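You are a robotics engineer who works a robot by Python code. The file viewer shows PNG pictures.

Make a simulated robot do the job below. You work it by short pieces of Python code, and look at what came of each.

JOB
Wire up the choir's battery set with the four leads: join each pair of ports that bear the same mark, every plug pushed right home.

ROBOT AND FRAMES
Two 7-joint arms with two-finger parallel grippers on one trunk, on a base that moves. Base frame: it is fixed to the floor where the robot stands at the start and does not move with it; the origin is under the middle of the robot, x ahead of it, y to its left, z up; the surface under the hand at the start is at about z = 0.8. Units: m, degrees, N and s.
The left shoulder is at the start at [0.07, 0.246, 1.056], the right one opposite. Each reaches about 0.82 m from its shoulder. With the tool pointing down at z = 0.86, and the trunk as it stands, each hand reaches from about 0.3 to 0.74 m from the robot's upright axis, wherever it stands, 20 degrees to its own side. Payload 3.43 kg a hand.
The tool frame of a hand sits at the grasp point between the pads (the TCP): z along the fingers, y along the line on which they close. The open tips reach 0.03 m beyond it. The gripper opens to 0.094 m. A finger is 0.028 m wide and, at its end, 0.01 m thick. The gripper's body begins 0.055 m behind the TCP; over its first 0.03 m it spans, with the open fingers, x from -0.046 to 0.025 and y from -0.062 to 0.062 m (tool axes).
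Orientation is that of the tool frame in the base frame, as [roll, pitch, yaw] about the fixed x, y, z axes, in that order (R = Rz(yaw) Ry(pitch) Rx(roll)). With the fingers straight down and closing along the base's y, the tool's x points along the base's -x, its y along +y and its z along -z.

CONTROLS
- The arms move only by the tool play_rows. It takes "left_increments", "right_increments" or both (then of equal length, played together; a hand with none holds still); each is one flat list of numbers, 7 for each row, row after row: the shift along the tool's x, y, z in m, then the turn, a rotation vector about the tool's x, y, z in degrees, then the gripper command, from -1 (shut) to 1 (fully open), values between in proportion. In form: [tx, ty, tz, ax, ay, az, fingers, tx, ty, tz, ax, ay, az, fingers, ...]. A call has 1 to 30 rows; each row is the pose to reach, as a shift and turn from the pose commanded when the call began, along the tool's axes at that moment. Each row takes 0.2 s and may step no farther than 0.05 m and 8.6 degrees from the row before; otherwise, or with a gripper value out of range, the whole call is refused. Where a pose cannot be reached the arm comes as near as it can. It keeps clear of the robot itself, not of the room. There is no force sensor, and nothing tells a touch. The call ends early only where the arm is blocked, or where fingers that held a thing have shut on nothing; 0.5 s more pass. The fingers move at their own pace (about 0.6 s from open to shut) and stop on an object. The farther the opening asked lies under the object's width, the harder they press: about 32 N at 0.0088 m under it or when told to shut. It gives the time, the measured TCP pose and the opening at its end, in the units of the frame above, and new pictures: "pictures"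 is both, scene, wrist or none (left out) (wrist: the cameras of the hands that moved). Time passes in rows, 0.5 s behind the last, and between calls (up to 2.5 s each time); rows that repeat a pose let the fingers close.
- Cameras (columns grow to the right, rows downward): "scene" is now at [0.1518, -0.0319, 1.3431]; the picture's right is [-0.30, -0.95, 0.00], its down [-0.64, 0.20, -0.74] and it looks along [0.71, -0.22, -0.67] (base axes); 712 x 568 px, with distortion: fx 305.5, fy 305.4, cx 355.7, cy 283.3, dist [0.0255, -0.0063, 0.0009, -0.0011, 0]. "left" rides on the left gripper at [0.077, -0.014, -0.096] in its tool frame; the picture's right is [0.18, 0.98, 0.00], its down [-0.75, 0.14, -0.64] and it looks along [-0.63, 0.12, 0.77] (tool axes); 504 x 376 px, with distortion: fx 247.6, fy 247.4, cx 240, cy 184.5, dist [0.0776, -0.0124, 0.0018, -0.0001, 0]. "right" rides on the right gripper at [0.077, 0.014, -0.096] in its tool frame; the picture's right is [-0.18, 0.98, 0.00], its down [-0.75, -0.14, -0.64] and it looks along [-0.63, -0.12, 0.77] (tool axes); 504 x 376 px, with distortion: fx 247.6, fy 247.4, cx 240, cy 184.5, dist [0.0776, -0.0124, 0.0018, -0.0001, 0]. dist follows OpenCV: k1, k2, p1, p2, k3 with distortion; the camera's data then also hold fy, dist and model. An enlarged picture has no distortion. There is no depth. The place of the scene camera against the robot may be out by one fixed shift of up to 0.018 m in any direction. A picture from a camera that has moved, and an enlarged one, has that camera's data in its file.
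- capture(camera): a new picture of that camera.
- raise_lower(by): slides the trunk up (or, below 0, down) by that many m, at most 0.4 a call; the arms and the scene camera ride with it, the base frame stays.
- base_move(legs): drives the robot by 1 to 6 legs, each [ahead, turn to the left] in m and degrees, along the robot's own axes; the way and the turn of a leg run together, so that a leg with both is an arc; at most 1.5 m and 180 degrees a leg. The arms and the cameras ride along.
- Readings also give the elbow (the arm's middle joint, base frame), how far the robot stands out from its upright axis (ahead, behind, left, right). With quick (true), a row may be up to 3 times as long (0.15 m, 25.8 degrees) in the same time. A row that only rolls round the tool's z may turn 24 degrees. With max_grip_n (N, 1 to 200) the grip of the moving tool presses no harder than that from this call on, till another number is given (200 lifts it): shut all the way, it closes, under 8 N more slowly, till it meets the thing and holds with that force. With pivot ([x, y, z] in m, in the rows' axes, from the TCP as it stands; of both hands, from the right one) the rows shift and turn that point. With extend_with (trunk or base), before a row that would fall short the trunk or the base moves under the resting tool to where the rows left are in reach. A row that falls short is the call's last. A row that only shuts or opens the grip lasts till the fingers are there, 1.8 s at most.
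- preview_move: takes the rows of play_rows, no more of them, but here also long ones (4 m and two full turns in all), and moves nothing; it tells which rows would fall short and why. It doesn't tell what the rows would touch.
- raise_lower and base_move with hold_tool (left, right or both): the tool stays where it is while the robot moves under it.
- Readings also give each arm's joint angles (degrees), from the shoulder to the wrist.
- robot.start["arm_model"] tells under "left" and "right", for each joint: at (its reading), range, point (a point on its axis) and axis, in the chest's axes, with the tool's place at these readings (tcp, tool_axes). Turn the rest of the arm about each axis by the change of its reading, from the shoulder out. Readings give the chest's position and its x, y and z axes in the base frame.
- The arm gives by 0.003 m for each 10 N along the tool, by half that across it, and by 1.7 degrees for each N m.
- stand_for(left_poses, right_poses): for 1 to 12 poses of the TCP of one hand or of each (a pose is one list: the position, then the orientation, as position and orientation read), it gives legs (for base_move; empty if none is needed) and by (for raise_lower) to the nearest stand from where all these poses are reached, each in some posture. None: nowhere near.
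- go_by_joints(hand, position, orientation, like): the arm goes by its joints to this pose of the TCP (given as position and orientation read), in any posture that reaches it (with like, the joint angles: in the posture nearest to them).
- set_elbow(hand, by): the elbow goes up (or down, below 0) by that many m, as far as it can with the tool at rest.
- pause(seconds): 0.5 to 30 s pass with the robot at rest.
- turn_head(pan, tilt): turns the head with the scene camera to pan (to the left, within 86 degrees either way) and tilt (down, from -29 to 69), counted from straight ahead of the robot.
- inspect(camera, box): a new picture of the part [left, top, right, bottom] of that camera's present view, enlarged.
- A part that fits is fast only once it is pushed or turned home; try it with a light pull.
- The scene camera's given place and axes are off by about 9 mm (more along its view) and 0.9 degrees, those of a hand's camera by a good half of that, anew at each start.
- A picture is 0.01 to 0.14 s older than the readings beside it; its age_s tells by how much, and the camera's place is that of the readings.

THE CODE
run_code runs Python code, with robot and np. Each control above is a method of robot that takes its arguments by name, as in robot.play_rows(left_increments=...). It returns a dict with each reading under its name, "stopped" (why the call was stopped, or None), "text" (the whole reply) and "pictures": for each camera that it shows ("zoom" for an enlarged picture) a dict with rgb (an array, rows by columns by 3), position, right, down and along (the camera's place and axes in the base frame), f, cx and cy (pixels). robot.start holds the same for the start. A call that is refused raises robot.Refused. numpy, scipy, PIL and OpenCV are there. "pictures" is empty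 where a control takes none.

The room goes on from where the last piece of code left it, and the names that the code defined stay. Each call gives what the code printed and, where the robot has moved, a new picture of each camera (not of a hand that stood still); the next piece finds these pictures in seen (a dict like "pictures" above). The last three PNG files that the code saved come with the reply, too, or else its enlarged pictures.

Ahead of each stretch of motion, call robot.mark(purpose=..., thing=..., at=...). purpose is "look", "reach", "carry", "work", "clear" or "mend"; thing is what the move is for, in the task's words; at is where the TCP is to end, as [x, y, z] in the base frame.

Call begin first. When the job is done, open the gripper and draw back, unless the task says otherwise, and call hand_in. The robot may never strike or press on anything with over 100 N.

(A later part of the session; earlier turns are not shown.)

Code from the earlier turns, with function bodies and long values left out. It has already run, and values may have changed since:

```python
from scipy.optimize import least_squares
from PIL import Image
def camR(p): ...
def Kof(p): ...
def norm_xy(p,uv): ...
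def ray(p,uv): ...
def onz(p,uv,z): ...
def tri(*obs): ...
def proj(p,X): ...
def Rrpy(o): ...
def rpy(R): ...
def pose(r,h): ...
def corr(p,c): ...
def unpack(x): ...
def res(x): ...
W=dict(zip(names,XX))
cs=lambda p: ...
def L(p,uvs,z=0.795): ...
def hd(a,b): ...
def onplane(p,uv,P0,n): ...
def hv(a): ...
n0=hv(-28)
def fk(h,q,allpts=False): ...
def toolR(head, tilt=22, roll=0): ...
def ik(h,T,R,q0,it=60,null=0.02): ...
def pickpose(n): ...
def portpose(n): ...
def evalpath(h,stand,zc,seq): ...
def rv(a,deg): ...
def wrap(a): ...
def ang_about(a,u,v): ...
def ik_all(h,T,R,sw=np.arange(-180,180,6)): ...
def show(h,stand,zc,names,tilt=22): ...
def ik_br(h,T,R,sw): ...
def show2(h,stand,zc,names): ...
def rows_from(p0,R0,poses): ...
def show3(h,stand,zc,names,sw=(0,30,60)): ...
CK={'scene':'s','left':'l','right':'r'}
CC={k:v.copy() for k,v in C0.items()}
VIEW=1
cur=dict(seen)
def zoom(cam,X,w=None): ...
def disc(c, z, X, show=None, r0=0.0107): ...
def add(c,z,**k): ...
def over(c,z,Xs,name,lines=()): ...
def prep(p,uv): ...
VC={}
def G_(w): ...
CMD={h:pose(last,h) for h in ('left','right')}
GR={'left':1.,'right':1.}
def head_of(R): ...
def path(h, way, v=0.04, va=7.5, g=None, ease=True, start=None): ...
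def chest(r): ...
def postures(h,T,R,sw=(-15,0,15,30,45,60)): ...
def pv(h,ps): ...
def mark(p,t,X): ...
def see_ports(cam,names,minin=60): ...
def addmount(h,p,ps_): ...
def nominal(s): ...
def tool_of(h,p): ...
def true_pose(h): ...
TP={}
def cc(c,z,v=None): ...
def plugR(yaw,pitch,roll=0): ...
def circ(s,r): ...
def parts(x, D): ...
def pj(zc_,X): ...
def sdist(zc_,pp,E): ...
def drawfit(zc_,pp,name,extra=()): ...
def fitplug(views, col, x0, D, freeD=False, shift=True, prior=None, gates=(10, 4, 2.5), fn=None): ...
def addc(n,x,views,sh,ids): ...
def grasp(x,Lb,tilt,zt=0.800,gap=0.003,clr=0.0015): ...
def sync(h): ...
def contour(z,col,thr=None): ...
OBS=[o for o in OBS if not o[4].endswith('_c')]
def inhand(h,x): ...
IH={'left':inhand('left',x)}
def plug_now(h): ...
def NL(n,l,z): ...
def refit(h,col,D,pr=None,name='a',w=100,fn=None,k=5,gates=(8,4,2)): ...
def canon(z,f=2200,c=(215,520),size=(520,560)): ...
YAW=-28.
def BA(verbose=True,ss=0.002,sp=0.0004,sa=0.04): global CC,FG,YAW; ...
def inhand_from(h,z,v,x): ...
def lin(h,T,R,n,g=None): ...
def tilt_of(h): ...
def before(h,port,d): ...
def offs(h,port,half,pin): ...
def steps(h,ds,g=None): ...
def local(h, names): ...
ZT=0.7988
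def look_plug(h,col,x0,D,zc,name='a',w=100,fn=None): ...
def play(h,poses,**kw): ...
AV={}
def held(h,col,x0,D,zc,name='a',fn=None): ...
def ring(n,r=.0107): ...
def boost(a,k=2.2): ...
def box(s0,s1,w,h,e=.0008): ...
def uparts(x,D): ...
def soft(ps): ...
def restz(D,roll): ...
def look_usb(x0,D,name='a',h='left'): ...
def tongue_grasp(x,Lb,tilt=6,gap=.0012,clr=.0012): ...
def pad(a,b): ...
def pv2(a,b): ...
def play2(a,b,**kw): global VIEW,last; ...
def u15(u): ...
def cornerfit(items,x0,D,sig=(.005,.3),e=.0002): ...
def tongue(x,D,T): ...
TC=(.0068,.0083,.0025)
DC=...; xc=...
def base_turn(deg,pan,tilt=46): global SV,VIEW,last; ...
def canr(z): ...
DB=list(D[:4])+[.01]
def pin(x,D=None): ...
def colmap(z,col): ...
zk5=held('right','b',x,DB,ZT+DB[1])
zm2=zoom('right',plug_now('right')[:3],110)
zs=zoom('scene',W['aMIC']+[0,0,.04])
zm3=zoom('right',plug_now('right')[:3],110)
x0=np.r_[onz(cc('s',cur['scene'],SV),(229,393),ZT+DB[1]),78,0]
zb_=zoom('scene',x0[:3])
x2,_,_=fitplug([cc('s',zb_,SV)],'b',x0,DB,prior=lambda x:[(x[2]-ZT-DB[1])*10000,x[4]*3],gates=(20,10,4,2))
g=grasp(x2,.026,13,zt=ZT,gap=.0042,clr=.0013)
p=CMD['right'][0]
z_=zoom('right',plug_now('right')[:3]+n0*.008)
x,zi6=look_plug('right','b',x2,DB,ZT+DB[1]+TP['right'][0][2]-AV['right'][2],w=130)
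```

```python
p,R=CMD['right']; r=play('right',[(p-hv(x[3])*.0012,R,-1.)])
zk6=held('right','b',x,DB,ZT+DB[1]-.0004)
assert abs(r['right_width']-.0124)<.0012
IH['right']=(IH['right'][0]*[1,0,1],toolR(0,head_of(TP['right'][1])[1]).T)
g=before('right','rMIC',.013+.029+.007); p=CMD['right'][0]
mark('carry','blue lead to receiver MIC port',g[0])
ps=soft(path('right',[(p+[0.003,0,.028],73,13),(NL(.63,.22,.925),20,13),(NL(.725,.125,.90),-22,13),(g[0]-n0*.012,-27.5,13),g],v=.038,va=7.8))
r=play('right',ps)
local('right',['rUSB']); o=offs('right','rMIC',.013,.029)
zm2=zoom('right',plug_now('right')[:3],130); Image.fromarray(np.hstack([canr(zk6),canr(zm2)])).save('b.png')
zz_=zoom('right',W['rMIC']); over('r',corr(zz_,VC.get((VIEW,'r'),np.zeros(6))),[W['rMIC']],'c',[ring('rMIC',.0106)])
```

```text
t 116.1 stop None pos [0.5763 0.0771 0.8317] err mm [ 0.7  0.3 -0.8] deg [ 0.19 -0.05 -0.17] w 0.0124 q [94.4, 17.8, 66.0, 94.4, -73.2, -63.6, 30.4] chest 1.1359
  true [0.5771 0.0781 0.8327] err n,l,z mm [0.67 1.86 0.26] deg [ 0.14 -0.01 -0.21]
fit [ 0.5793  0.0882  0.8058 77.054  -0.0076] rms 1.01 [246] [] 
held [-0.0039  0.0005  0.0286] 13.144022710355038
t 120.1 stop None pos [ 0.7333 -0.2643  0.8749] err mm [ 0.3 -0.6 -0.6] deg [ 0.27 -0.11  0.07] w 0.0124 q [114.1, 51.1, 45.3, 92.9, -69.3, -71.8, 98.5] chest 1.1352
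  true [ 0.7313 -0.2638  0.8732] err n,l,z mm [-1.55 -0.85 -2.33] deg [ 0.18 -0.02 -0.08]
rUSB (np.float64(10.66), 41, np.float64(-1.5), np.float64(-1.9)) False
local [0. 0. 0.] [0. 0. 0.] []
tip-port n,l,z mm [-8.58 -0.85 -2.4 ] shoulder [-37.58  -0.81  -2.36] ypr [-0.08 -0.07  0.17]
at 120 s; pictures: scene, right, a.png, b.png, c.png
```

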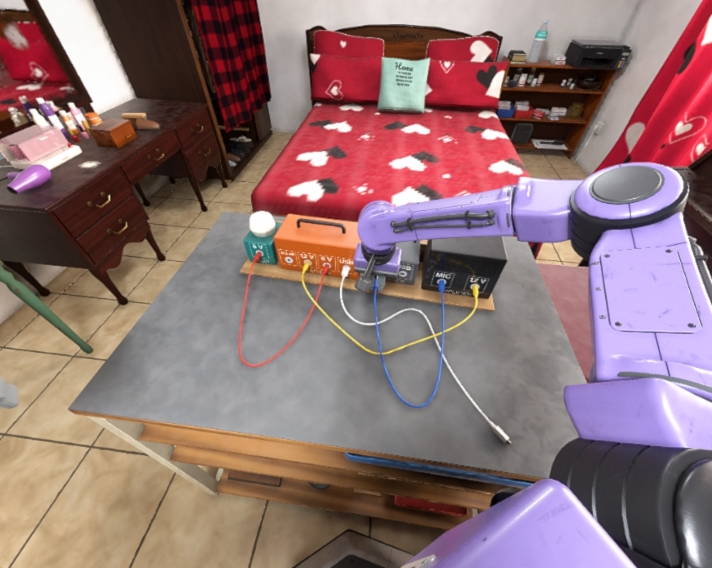

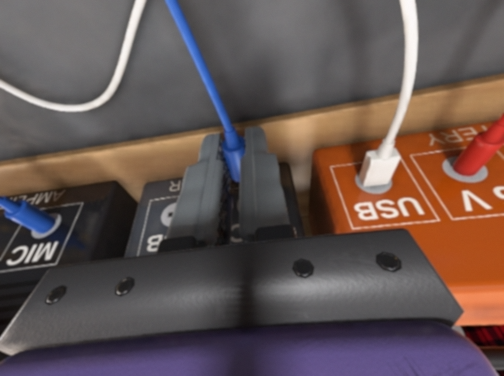

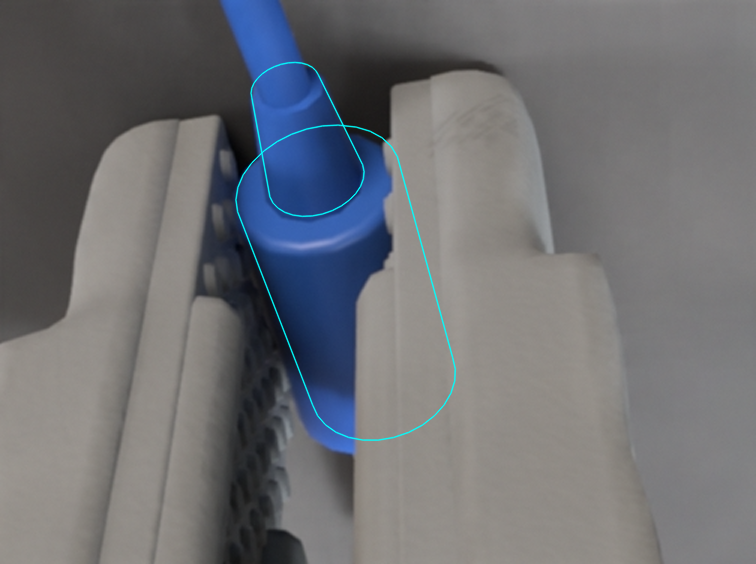

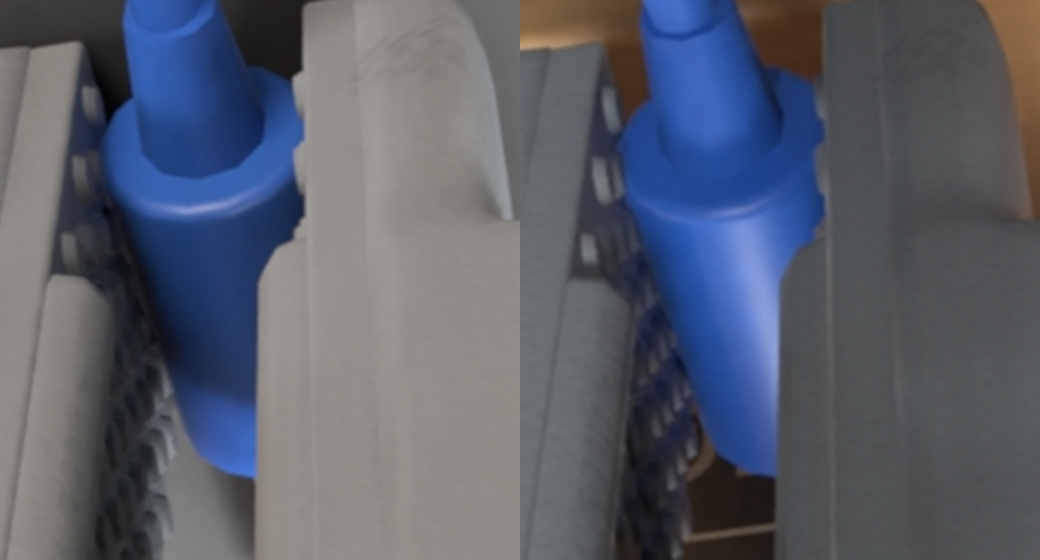

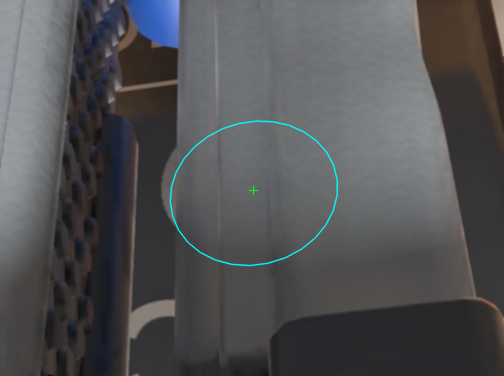

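```python
def local(h,names,minin=36):
    c=CK[h]; n_=len(OBS); see_ports(h,names,minin); O=OBS[n_:]; del OBS[n_:]
    p=cur[h]; v0=camR(p).T@(AV[h]-TP[h][0])
    s=least_squares(lambda v:np.r_[np.concatenate([(pj(corr(o[2],CC[c]+v),W[o[4]][None])[0]-o[3])/1.5 for o in O]+[[]]),(v[:3]-v0)/.0005,v[3:]/.001],np.zeros(6),x_scale=1e-3)
    VC[(VIEW,c)]=s.x; print('local',(s.x[:3]*1000).round(2),np.degrees(s.x[3:]).round(2),s.fun[:-6].round(1))
IH['right']=(IH['right'][0]+IH['right'][1][:,0]*.0013,IH['right'][1])
local('right',['rUSB','bUSB','b6']); o=offs('right','rMIC',.013,.029)
zz_=zoom('right',W['rMIC']); over('r',corr(zz_,VC.get((VIEW,'r'),np.zeros(6))),[W['rMIC']],'c',[ring('rMIC',.0106)])
drawfit(cc('r',zm2),parts(plug_now('right'),DB),'a')
```

```text
rUSB (np.float64(10.65), 41, np.float64(-1.5), np.float64(-1.9)) True
bUSB (np.float64(10.66), 57, np.float64(-0.6), np.float64(-1.6)) True
b6 (np.float64(10.63), 62, np.float64(-0.5), np.float64(-1.5)) True
local [ 1.05  1.24 -0.1 ] [-0.01  0.04 -0.04] [ 0.3  0.7 -0.2 -0.1  0.3 -0.5]
tip-port n,l,z mm [-6.41  0.1  -1.29] shoulder [-35.41   0.14  -1.26] ypr [-0.08 -0.07  0.17]
at 120 s; pictures: c.png, a.png
```

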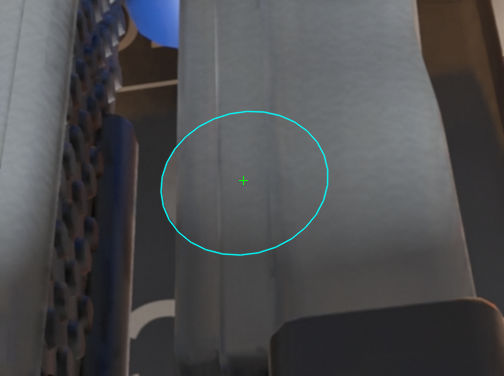

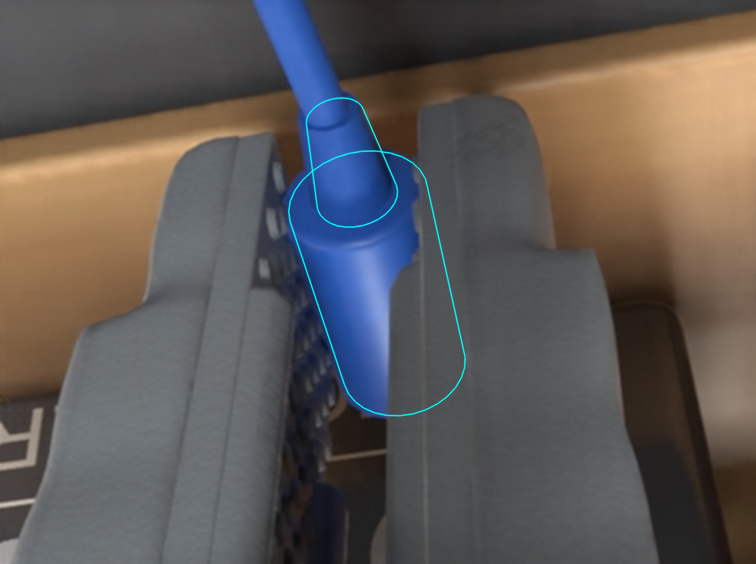

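```python
mark('work','push blue plug home in receiver MIC port',CMD['right'][0]+n0*.037)
r=play('right',steps('right',[(d,0,1.3) for d in (2.5,6,9.5,13.5)]))
e1=(AV['right']-CMD['right'][0])@n0; print(e1)
zm2=zoom('right',plug_now('right')[:3],110); Image.fromarray(np.hstack([canr(zk6),boost(canr(zm2),1.3)])).save('a.png')
z_=zoom('scene',W['rUSB']); print(disc('s',z_,W['rUSB'],r0=.0107))
local('right',['bUSB','b6']); o=offs('right','rMIC',.013,.029)
```

```text
t 121.5 stop None pos [ 0.7454 -0.27    0.8758] err mm [ 0.4  0.1 -1. ] deg [ 0.15  0.07 -0.08] w 0.0124 q [113.0, 50.2, 45.8, 89.5, -67.7, -71.5, 95.6] chest 1.1352
  true [ 0.7446 -0.2702  0.8734] err n,l,z mm [-0.24 -0.31 -3.38] deg [ 0.36  0.1  -0.1 ]
5.998644017779104e-05
(array([355.8868, 285.6973]), np.float64(10.69), 90, np.float64(0.2), np.float64(0.1))
bUSB (np.float64(10.57), 56, np.float64(-0.7), np.float64(-0.3)) True
b6 (np.float64(10.55), 61, np.float64(-1.0), np.float64(-0.2)) True
local [ 0.47  0.29 -0.72] [ 0.03  0.01 -0.02] [-0.1 -0.   0.1 -0.5]
tip-port n,l,z mm [ 7.08  0.25 -1.7 ] shoulder [-21.92   0.3   -1.56] ypr [-0.1  -0.26  0.27]
at 122 s; pictures: scene, right, a.png
```

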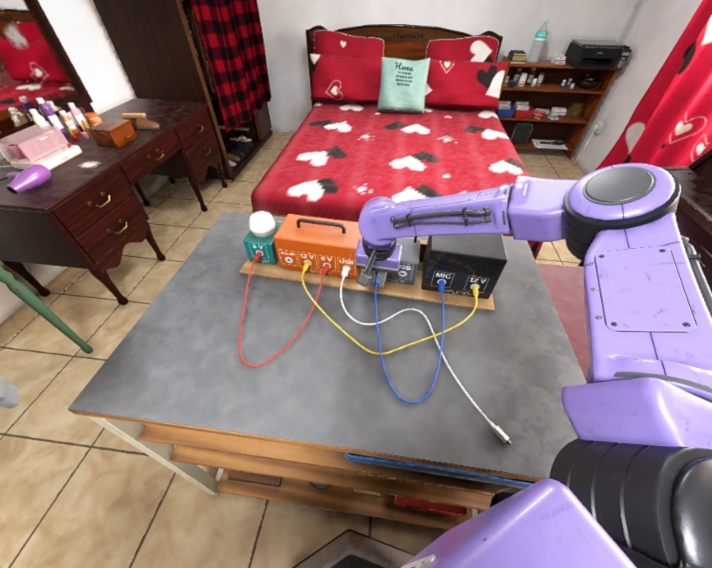

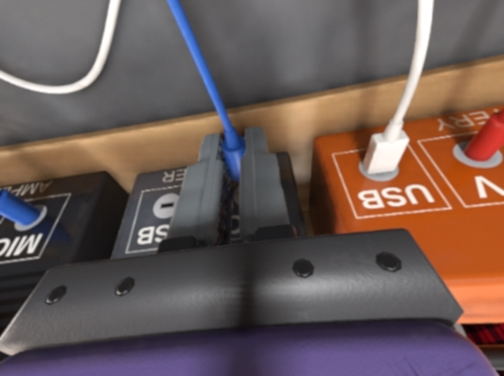

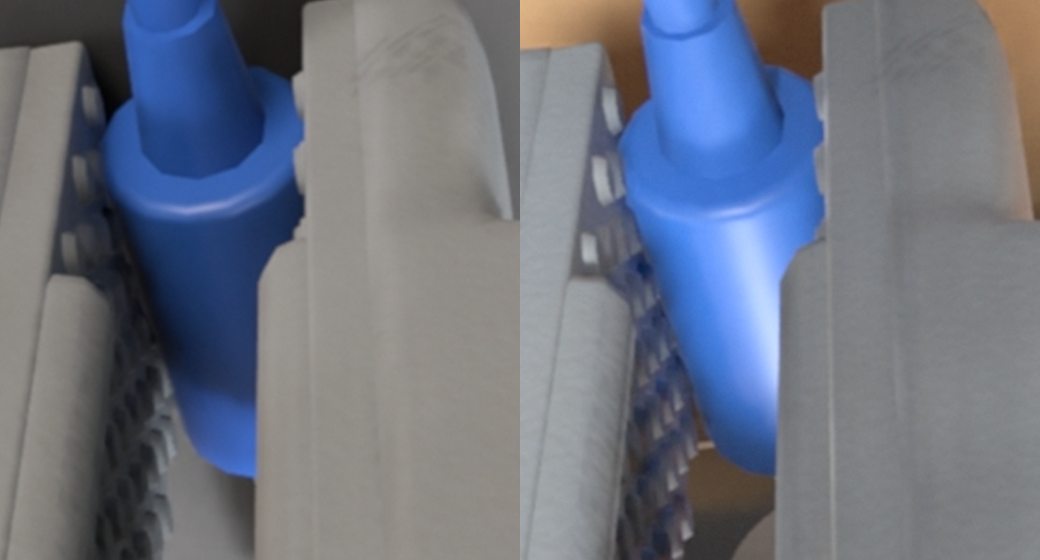

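```python
r=play('right',steps('right',[(d,0,.2) for d in (3,7,11,15,19,22.5,25.5,27.5,28.7)]))
local('right',['bUSB','b6']); o=offs('right','rMIC',.013,.029)
zm2=zoom('right',plug_now('right')[:3],110); Image.fromarray(np.hstack([canr(zk6),boost(canr(zm2),1.5)])).save('a.png')
z_=zoom('scene',W['rUSB']); print(disc('s',z_,W['rUSB'],r0=.0107)); drawfit(cc('s',z_,SV),[ring('rUSB')],'b')
```

```text
t 123.7 stop None pos [ 0.7657 -0.2813  0.875 ] err mm [-4.6  2.2 -2. ] deg [ 0.39  0.74 -0.2 ] w 0.0124 q [110.6, 48.1, 46.8, 82.1, -63.9, -71.4, 89.6] chest 1.1343
  true [ 0.7638 -0.2817  0.8737] err n,l,z mm [-6.61 -1.39 -3.3 ] deg [ 0.46  0.85 -0.08]
bUSB (np.float64(10.77), 56, np.float64(-0.5), np.float64(-2.5)) True
local [ 1.34  1.52 -0.09] [-0.02  0.02  0.02] [0.3 0.4]
tip-port n,l,z mm [30.55 -0.3  -1.36] shoulder [ 1.56 -0.26 -0.87] ypr [-0.08 -0.97  0.01]
(array([355.9176, 285.2354]), np.float64(10.69), 90, np.float64(0.0), np.float64(0.5))
at 124 s; pictures: scene, right, a.png, b.png
```

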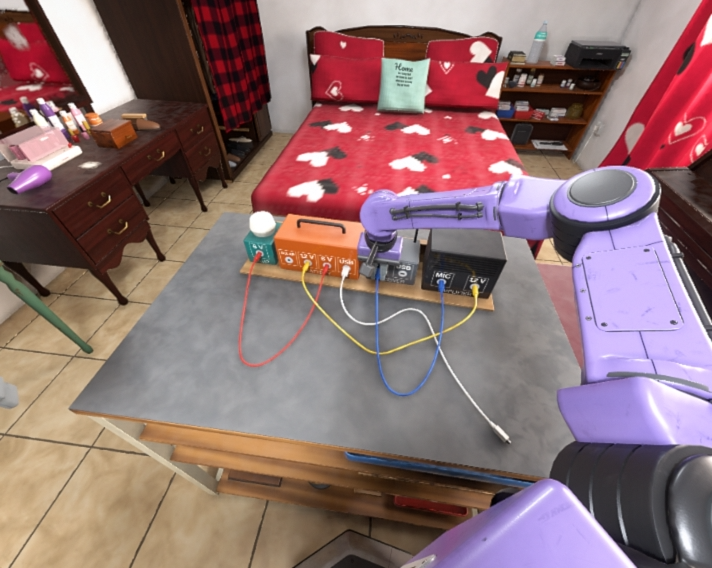

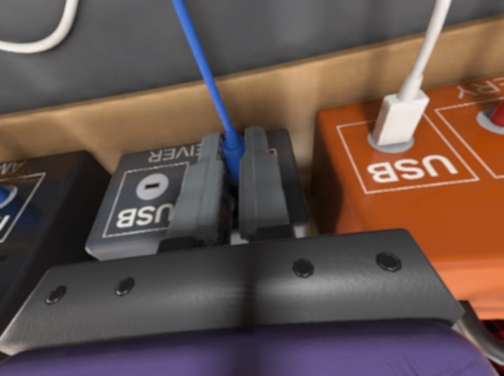

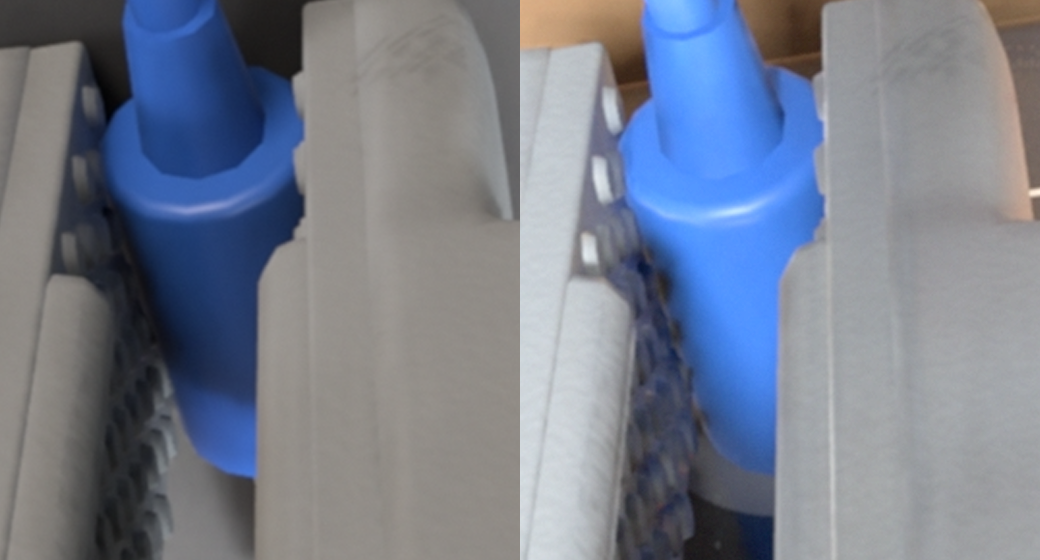

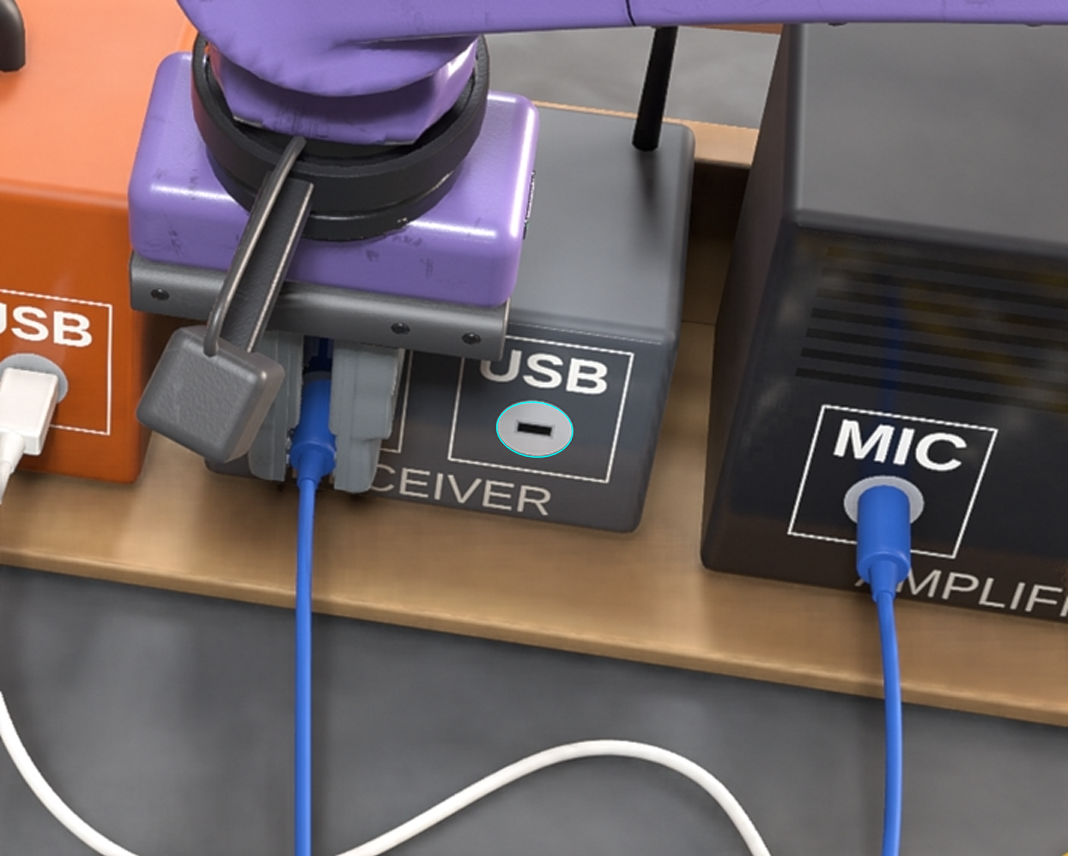

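```python
mark('work','light pull on the blue plug',CMD['right'][0]-n0*.0065)
r=play('right',steps('right',[(-3.5,0,0),(-6.6,0,0)]))
local('right',['bUSB','b6']); o=offs('right','rMIC',.013,.029)
zm3=zoom('right',plug_now('right')[:3],110); Image.fromarray(np.hstack([boost(canr(zm2),1.5),boost(canr(zm3),1.5)])).save('a.png')
x0=xc.copy(); x0[:3]=onz(cc('s',cur['scene'],SV),(501,434),ZT+.0062); x0[3]=-160
zu=zoom('scene',x0[:3],80); xc,_,_=fitplug([cc('s',zu,SV)],'w',x0,DC,fn=uparts,gates=(20,10,5,2.5),prior=lambda x:[x[4]*1.,(x[2]-ZT-.0062)*10000,(x[5]-90)*1]); drawfit(cc('s',zu,SV),uparts(xc,DC)+[tongue(xc,DC,TC)],'b')
```

```text
t 124.7 stop None pos [ 0.7658 -0.281   0.875 ] err mm [ 1.3 -0.6 -2. ] deg [ 0.28  0.12 -0.06] w 0.0124 q [111.4, 48.5, 46.3, 83.6, -65.1, -71.0, 90.8] chest 1.1351
  true [ 0.7653 -0.28    0.8745] err n,l,z mm [ 0.54  0.78 -2.48] deg [ 0.3   0.22 -0.02]
bUSB (np.float64(10.52), 56, np.float64(-0.4), np.float64(0.6)) True
local [ 0.1  -0.31 -0.08] [ 0.03  0.02 -0.01] [ 0.2 -0.4]
tip-port n,l,z mm [30.01  1.04 -1.54] shoulder [ 1.02  1.05 -1.37] ypr [-0.02 -0.34  0.16]
fit [   0.3637   -0.3744    0.805  -162.4642   -0.3313   90.1007] rms 0.57 [388] []
at 125 s; pictures: scene, a.png, b.png
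```

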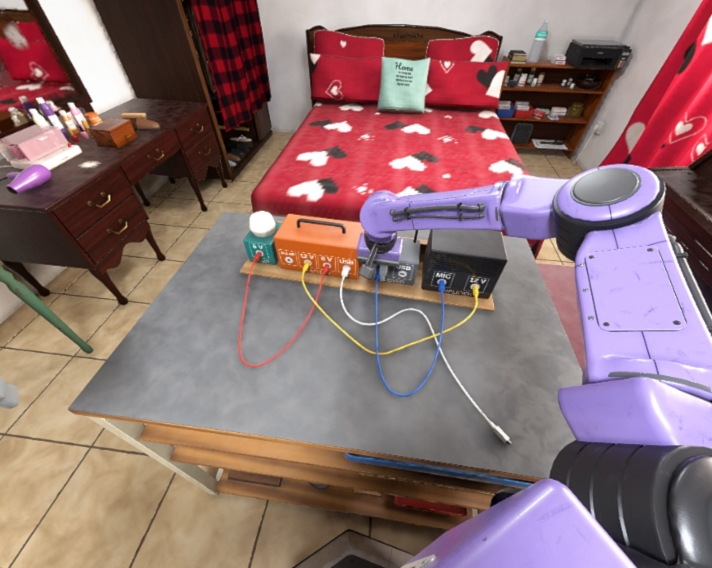

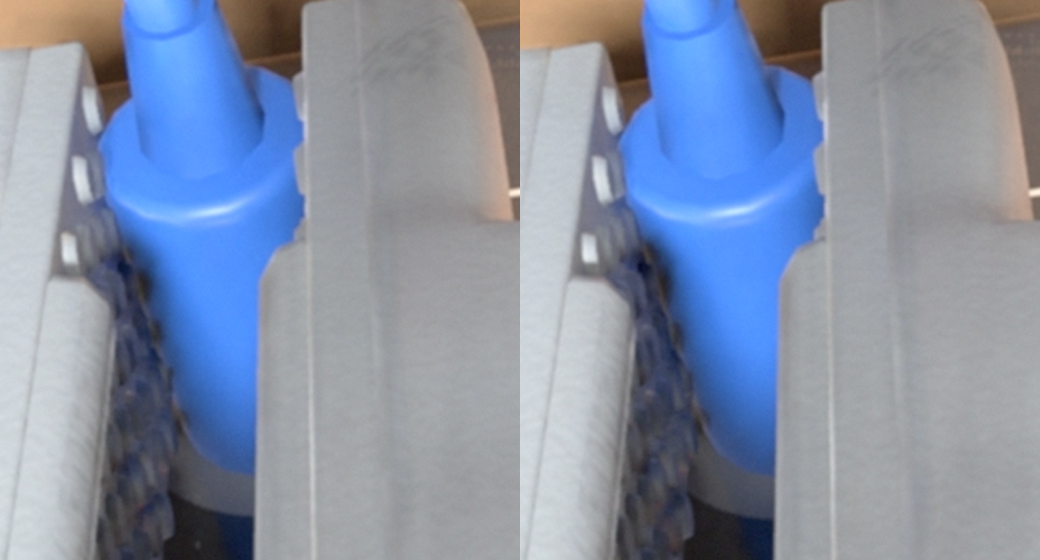

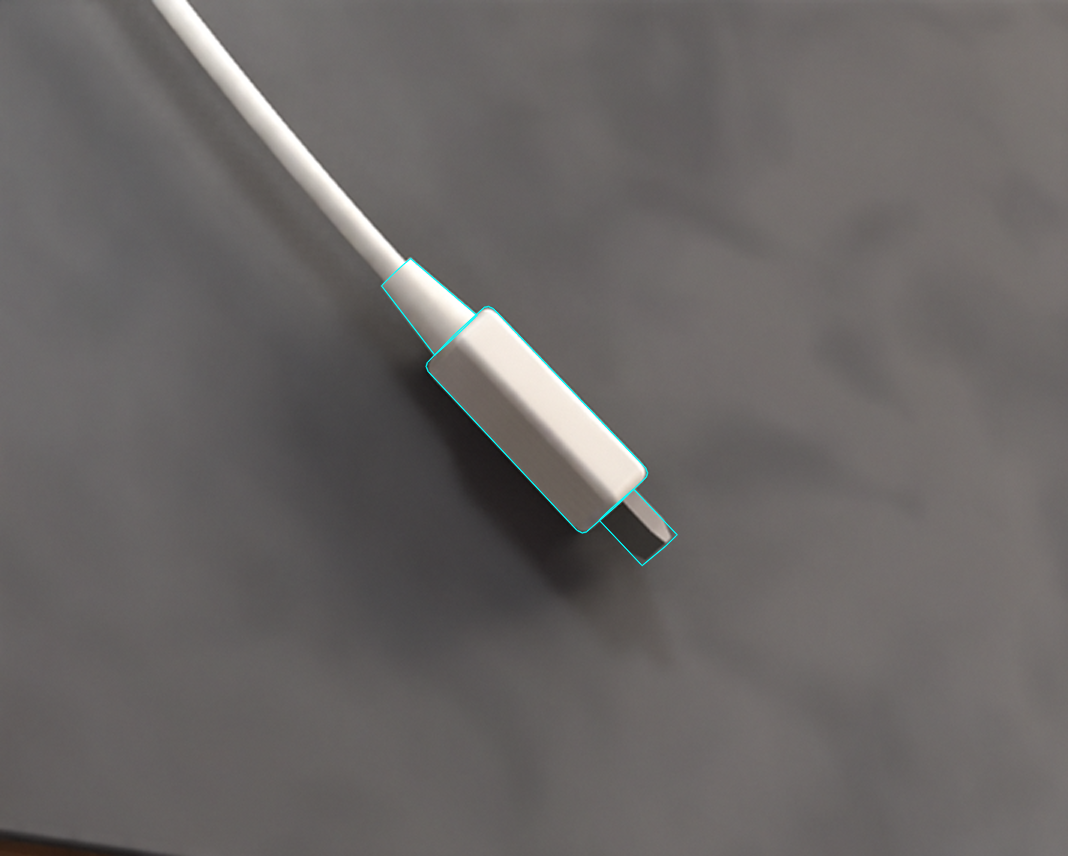

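```python
p=CMD['right'][0]; park=np.array([0.56,-0.135,0.97])
mark('clear','blue plug in receiver MIC port',park)
r=play('right',steps('right',[(.6,0,-.8)],g=G_(.034))+path('right',[(p+NL(-.008,0,.04),-28,13),(park,35,8)],v=.045,va=8.2,g=G_(.034)))
mark('reach','white lead, USB-C plug',xc[:3]+[0,0,.028])
base_turn(-50.5,15)
n_=len(OBS); zz=see_ports('scene',['sol','rUSB']); zz=see_ports('left',['sol','rUSB']); print(len(OBS)-n_)
zu=zoom('scene',xc[:3],80); drawfit(cc('s',zu,SV),uparts(xc,DC),'b')
zur=zoom('right',xc[:3]); drawfit(cc('r',zur),uparts(xc,DC),'a')
```

```text
t 127.6 stop None pos [ 0.5602 -0.1348  0.9689] err mm [ 0.2  0.2 -1.1] deg [-0.1  -0.2  -0.03] w 0.0338 q [126.5, 56.4, 55.8, 127.2, -57.4, -83.6, 65.2] chest 1.1342
  true [ 0.5609 -0.1336  0.9695] err n,l,z mm [ 0.11  1.65 -0.53] deg [-0.04 -0.13  0.1 ]
None [0.1094, -0.0381, -39.5]
left [ 0.6556 -0.141   1.027 ] (np.float64(-32.902268473576015), np.float64(12.844158201353297)) [141.2, 57.7, 44.7, 115.7, -52.6, -86.7, 79.7]
right [ 0.3208 -0.4493  0.9696] (np.float64(-15.891007187155253), np.float64(7.946903937304047)) [126.5, 56.4, 55.6, 127.1, -57.3, -83.4, 65.3]
sol (np.float64(10.1), 29, np.float64(-4.7), np.float64(4.1)) False
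rUSB (np.float64(10.72), 90, np.float64(1.0), np.float64(-1.1)) True
sol (np.float64(10.64), 90, np.float64(-1.1), np.float64(-0.3)) True
rUSB (np.float64(10.72), 90, np.float64(-0.7), np.float64(-1.2)) True
3
at 132 s; pictures: scene, right, left, b.png, a.png
```

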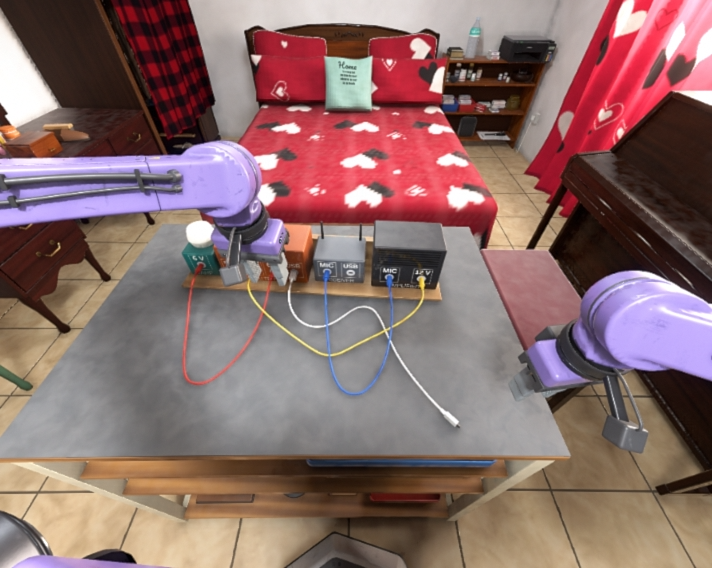

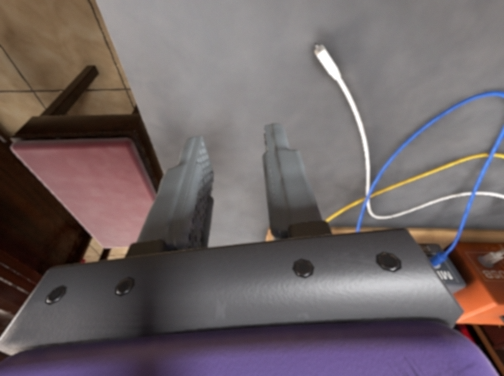

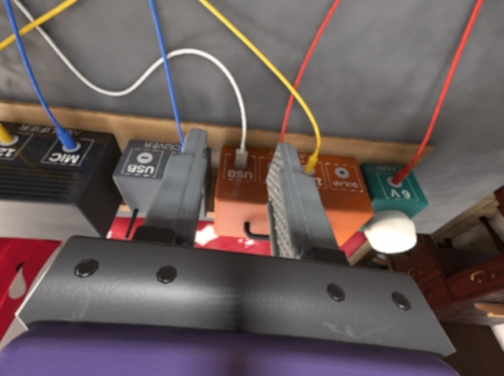

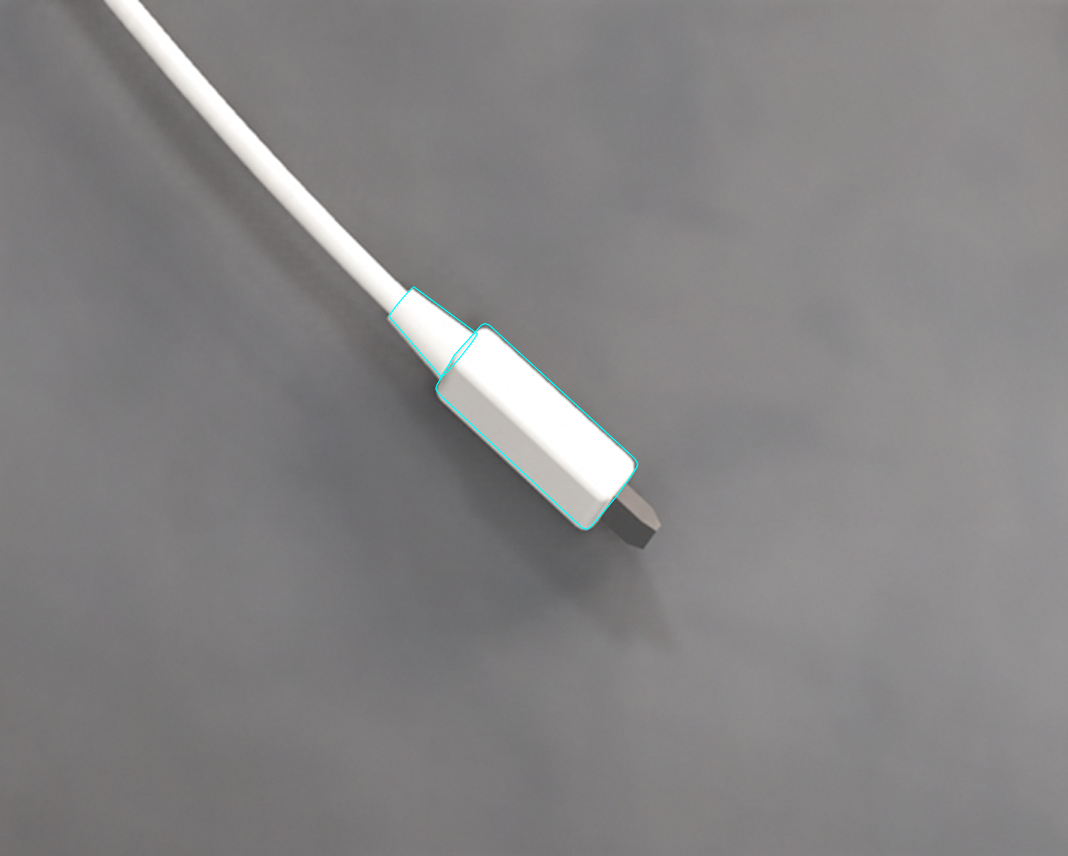

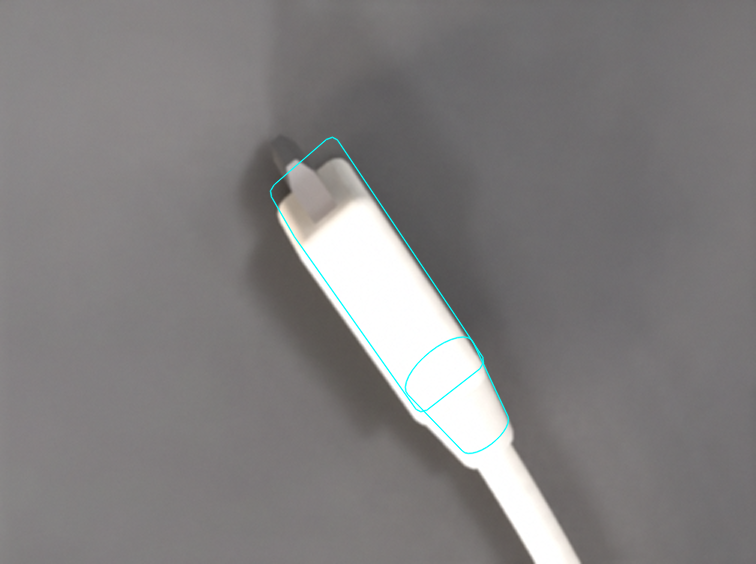

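```python
del OBS[n_:]
HO=np.array([0.405,-0.395,0.87]); psi=-155.; RL,RR=40,50
gr=tongue_grasp(xc,.026,tilt=5,gap=-.006,clr=.0015)
ihl=np.array([-0.0108,0,0.0275])
Rl_=toolR(psi,13,RL); Tl=HO-Rl_@ihl; Lw=Tl-Rl_[:,2]*.06-hv(psi)*.035
psl=path('left',[([0.56,-0.28,0.99],-95,13,12),(Lw,psi,13,RL)],v=.04,va=8.2)
pre=gr[0]+[0,0,.008]
psr=soft(path('right',[(pre+[-.003,-.008,.04],gr[1]-4,5),(pre,*gr[1:])],v=.025,va=6,g=G_(.03)))
a_,b_=pad(psl,psr); Rr_=toolR(psi+180,5,RR); Tr=HO-Rr_@np.array([-.021,0,.029])
t=pv2(a_+[a_[-1]]*2+[(Tl,Rl_,0.)],b_+[(gr[0],toolR(*gr[1:]),-1.),(Tr,Rr_,-1.),(Tr,Rr_,-1.)]); print(Lw); postures('left',Lw,Rl_)
if 'short' not in t:
    mark('reach','white lead, USB-C plug by its front, to turn it flat between the hands',gr[0])
    r=play2(psl,psr)
    x,z=look_usb(xc,DC,'a','right')
    xl,zl=look_usb(xc,DC,'b','left')
    X_,er=tri((cc('r',z),pj(cc('r',z),x[None,:3])[0]),(cc('l',zl),pj(cc('l',zl),xl[None,:3])[0])); print(X_,er,TP['right'][1].T@(X_-TP['right'][0]))
```

```text
20 every row is in reach
[ 0.4416 -0.3192  0.9334]
    0 7 [155. -14.  27. 129. 157. -24. 127.]
    30 15 [ 140.   10.   36.  129. -147.  -24.   50.]
    45 15 [ 130.   21.   44.  129. -129.  -32.   27.]
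    60 15 [ 118.   30.   54.  129. -120.  -43.   14.]
17 every row is in reach
left t 136.2 None [ 0.4414 -0.3159  0.9317] err mm [-0.2  3.3 -1.7] deg [ 0.15 -0.07 -0.02] w 0.0398 q [105.9, 36.7, 64.0, 129.0, -117.3, -52.1, 6.0]
right t 136.2 None [ 0.3416 -0.3805  0.838 ] err mm [ 0.4  1.  -1.4] deg [ 0.01  0.05 -0.28] w 0.0293 q [104.5, 41.5, 55.8, 122.4, -76.9, -69.4, 42.2]
fit [   0.3649   -0.3733    0.8052 -162.4173   -0.0551   88.907 ] rms 0.36 [213] [] 
in tool [-0.0213 -0.0001  0.0348] yaw diff -179.7
fit [   0.3638   -0.3746    0.8044 -162.6351   -0.2243   89.6282] rms 0.53 [221] [] 
in tool [-0.0685 -0.0653  0.1288] yaw diff -7.5
[ 0.3647 -0.3734  0.8056] [0.0001, 0.0001] [-0.0211 -0.0002  0.0344]
at 136 s; pictures: scene, right, left, a.png, b.png
```

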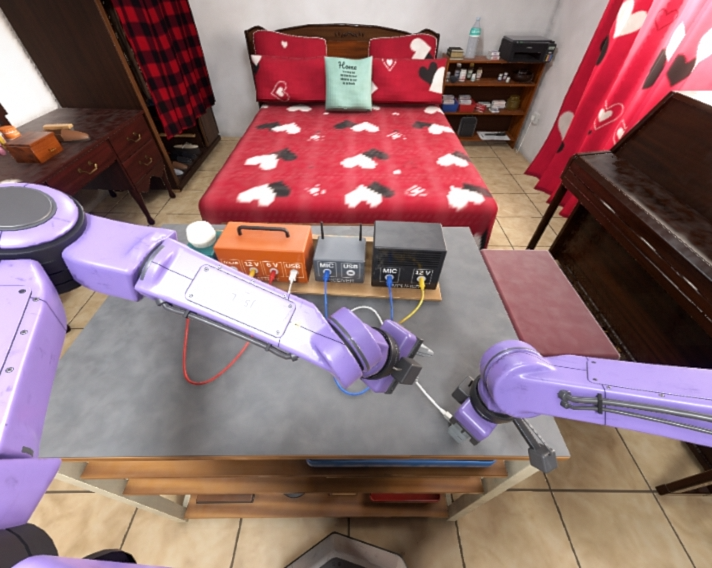

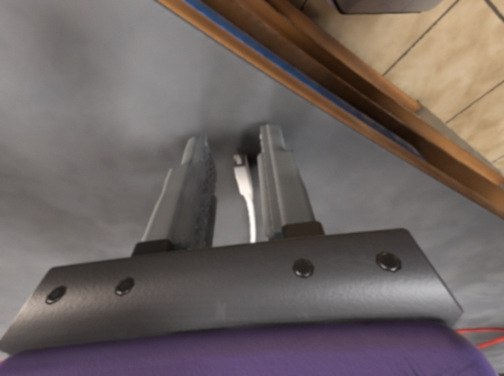

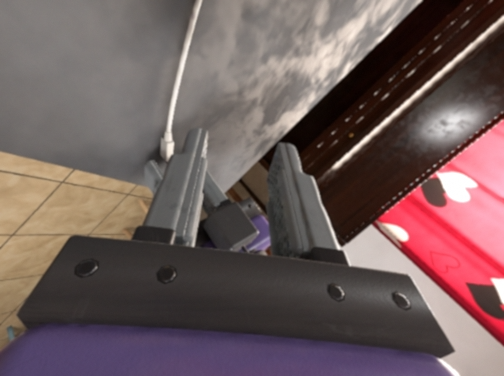

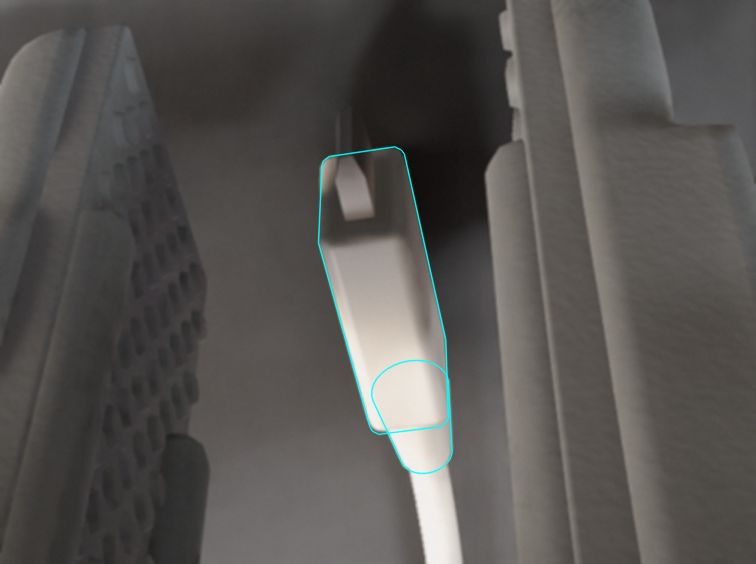

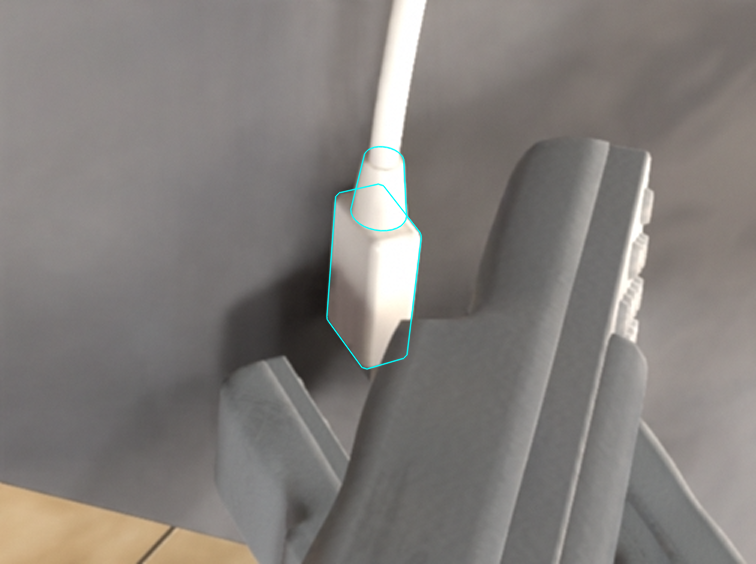

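```python
p,R=CMD['right']; d=R@[0,0,.0058]
r=play('right',[(p+d,R,GR['right']),(p+d,R,-1.)])
IH['right']=(np.array([-.0211,0,.0288]),R.T@plugR(gr[1]-180,0,90))
zl=zoom('left',xc[:3]+hv(xc[3])*.01); drawfit(cc('l',zl),[],'a')
if 0.005<r['right_width']<0.009:
    p=CMD['right'][0]; Tr=HO-Rr_@IH['right'][0]; mark('carry','white lead, USB-C plug to the left hand',Tr)
    r=play('right',path('right',[(p+[0,-.002,.02],gr[1]+1,5,5),(Tr,psi+180,5,RR)],v=.02,va=7.5))
    TP['left']=true_pose('left'); x0=plug_now('right'); print(x0,inhand('left',x0))
    zl=zoom('left',x0[:3]); drawfit(cc('l',zl),uparts(x0,DC),'b')
    zs=zoom('scene',x0[:3],60); drawfit(cc('s',zs,SV),uparts(x0,DC),'c')
```

```text
t 136.9 stop None pos [ 0.3417 -0.3817  0.8354] err mm [ 0.  -0.4  1.8] deg [ 0.03 -0.1   0.16] w 0.0071 q [104.0, 41.3, 55.7, 122.1, -77.6, -68.9, 41.6] chest 1.1372
  true [ 0.3409 -0.3812  0.8336] err n,l,z mm [-0.7  -0.22 -0.01] deg [ 0.02 -0.04  0.29]
t 139.3 stop None pos [ 0.3906 -0.4238  0.8859] err mm [-1.8 -0.2 -1.4] deg [ 0.19 -0.24 -0.16] w 0.0071 q [91.1, 32.5, 66.8, 74.6, -1.3, -107.4, 2.7] chest 1.1344
  true [ 0.3906 -0.4248  0.8862] err n,l,z mm [-1.01 -1.93 -1.03] deg [ 0.03 -0.31 -0.06]
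[   0.4033   -0.3962    0.8691 -155.0623   -0.2985   40.1031] (array([-0.0486,  0.0039,  0.0972]), array([[-0.974 , -0.0028, -0.2266],
       [-0.002 ,  1.    , -0.004 ],
       [ 0.2266, -0.0034, -0.974 ]]))
at 139 s; pictures: scene, right, a.png, b.png, c.png
```

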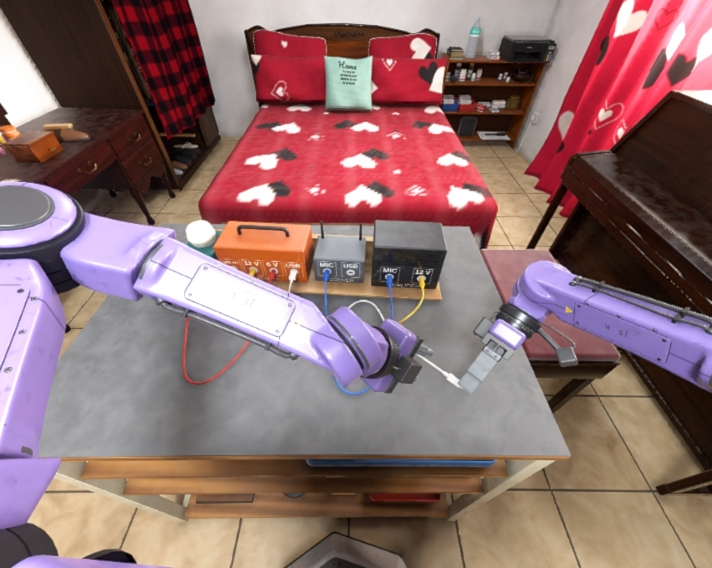

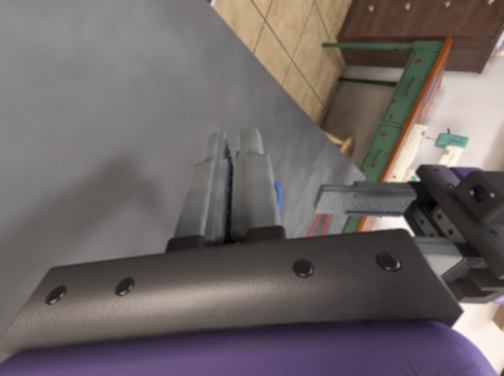

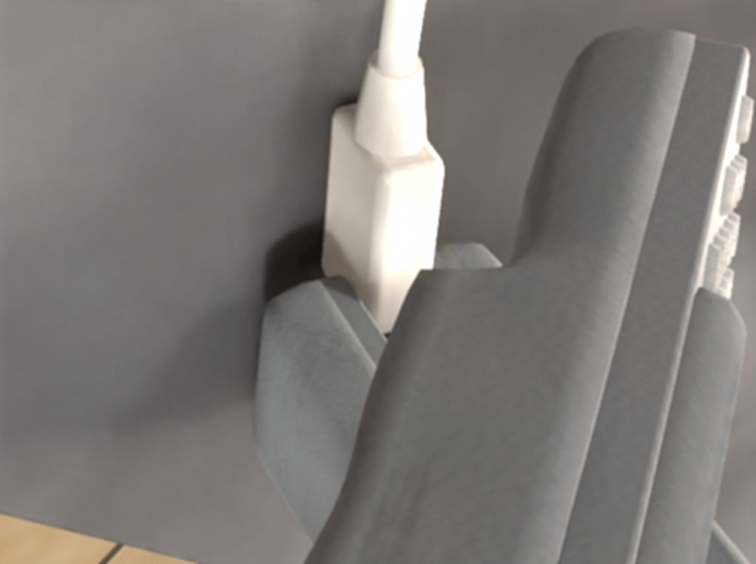

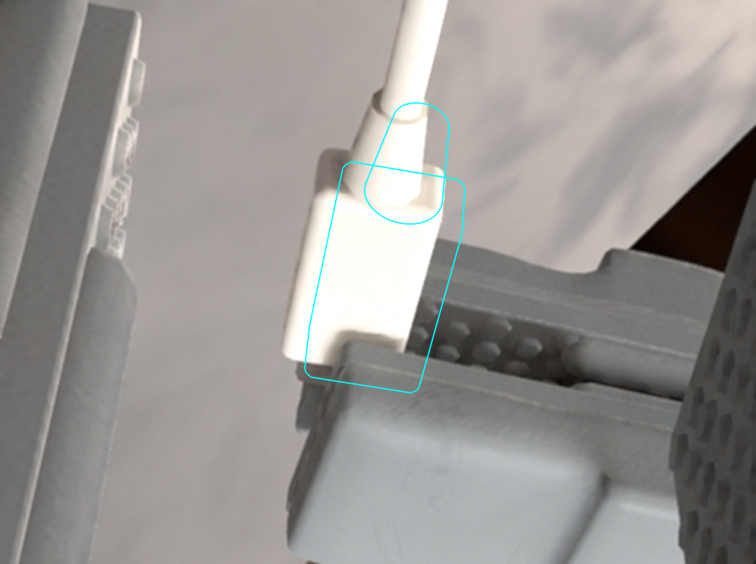

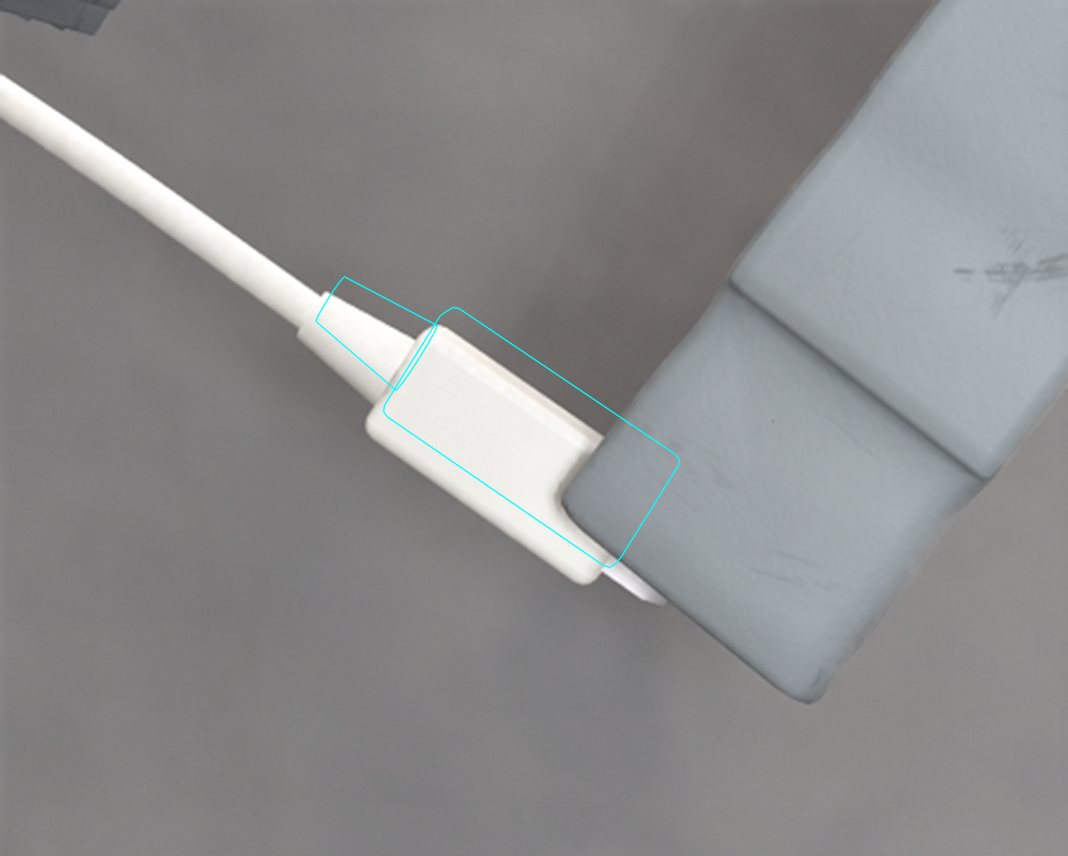

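```python
vw=[cc('l',zl),cc('s',zs,SV)]
it=[(vw[0],s,u,1.5) for s,u in (((-1,-1,-1),(319,147)),((-1,1,-1),(446,168)),((-1,-1,1),(314,190)),((-1,1,1),(446,214)),((1,-1,1),(281,360)))]+[(vw[1],(-1,-1,1),(362,428),4),(vw[1],(1,-1,1),(588,587),4)]
x=cornerfit(it,x0,DC,(.003,1.5)); print(inhand('left',x)); xh=x.copy()
ihl=np.array([-0.0112,0,0.0275])
p,R=CMD['left']; d=R@(inhand('left',x)[0]-ihl)+[0,.001,-.0005]
mark('reach','white lead, USB-C plug by its narrow sides',p+d)
r=play('left',[(p+d*s,R,G_(.036)) for s in (.15,.45,.75,.93,1)])
zl=zoom('left',x[:3]); drawfit(cc('l',zl),uparts(x,DC),'a'); print(inhand('left',x)[0]); drawfit(cc('l',zl),[],'c')
zs=zoom('scene',x[:3],60); drawfit(cc('s',zs,SV),[],'b')
```

```text
[   0.4035   -0.3946    0.8668 -156.1777   -0.1465   40.3599] [ 2.4 -1.9 -1.5 -1.7  1.8  1.9 -3.2  0.9  0.1  0.9  0.2 -0.5 -0.1 -0.4  0.   0.5 -0.8 -0.7  0.1  0.2]
(array([-0.0476,  0.0014,  0.0978]), array([[-0.9771, -0.0167, -0.2123],
       [-0.0152,  0.9998, -0.0084],
       [ 0.2124, -0.005 , -0.9772]]))
t 140.7 stop None pos [ 0.4141 -0.3727  0.886 ] err mm [ 2.1  3.3 -1.6] deg [ 0.26 -0.05 -0.1 ] w 0.036 q [98.4, 22.2, 64.7, 116.7, -122.8, -52.8, 12.4] chest 1.1344
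  true [ 0.4123 -0.3727  0.8862] err n,l,z mm [-1.3   3.08 -1.36] deg [ 0.21 -0.09 -0.04]
[-0.0112 -0.      0.0285]
at 141 s; pictures: scene, left, a.png, c.png, b.png
```

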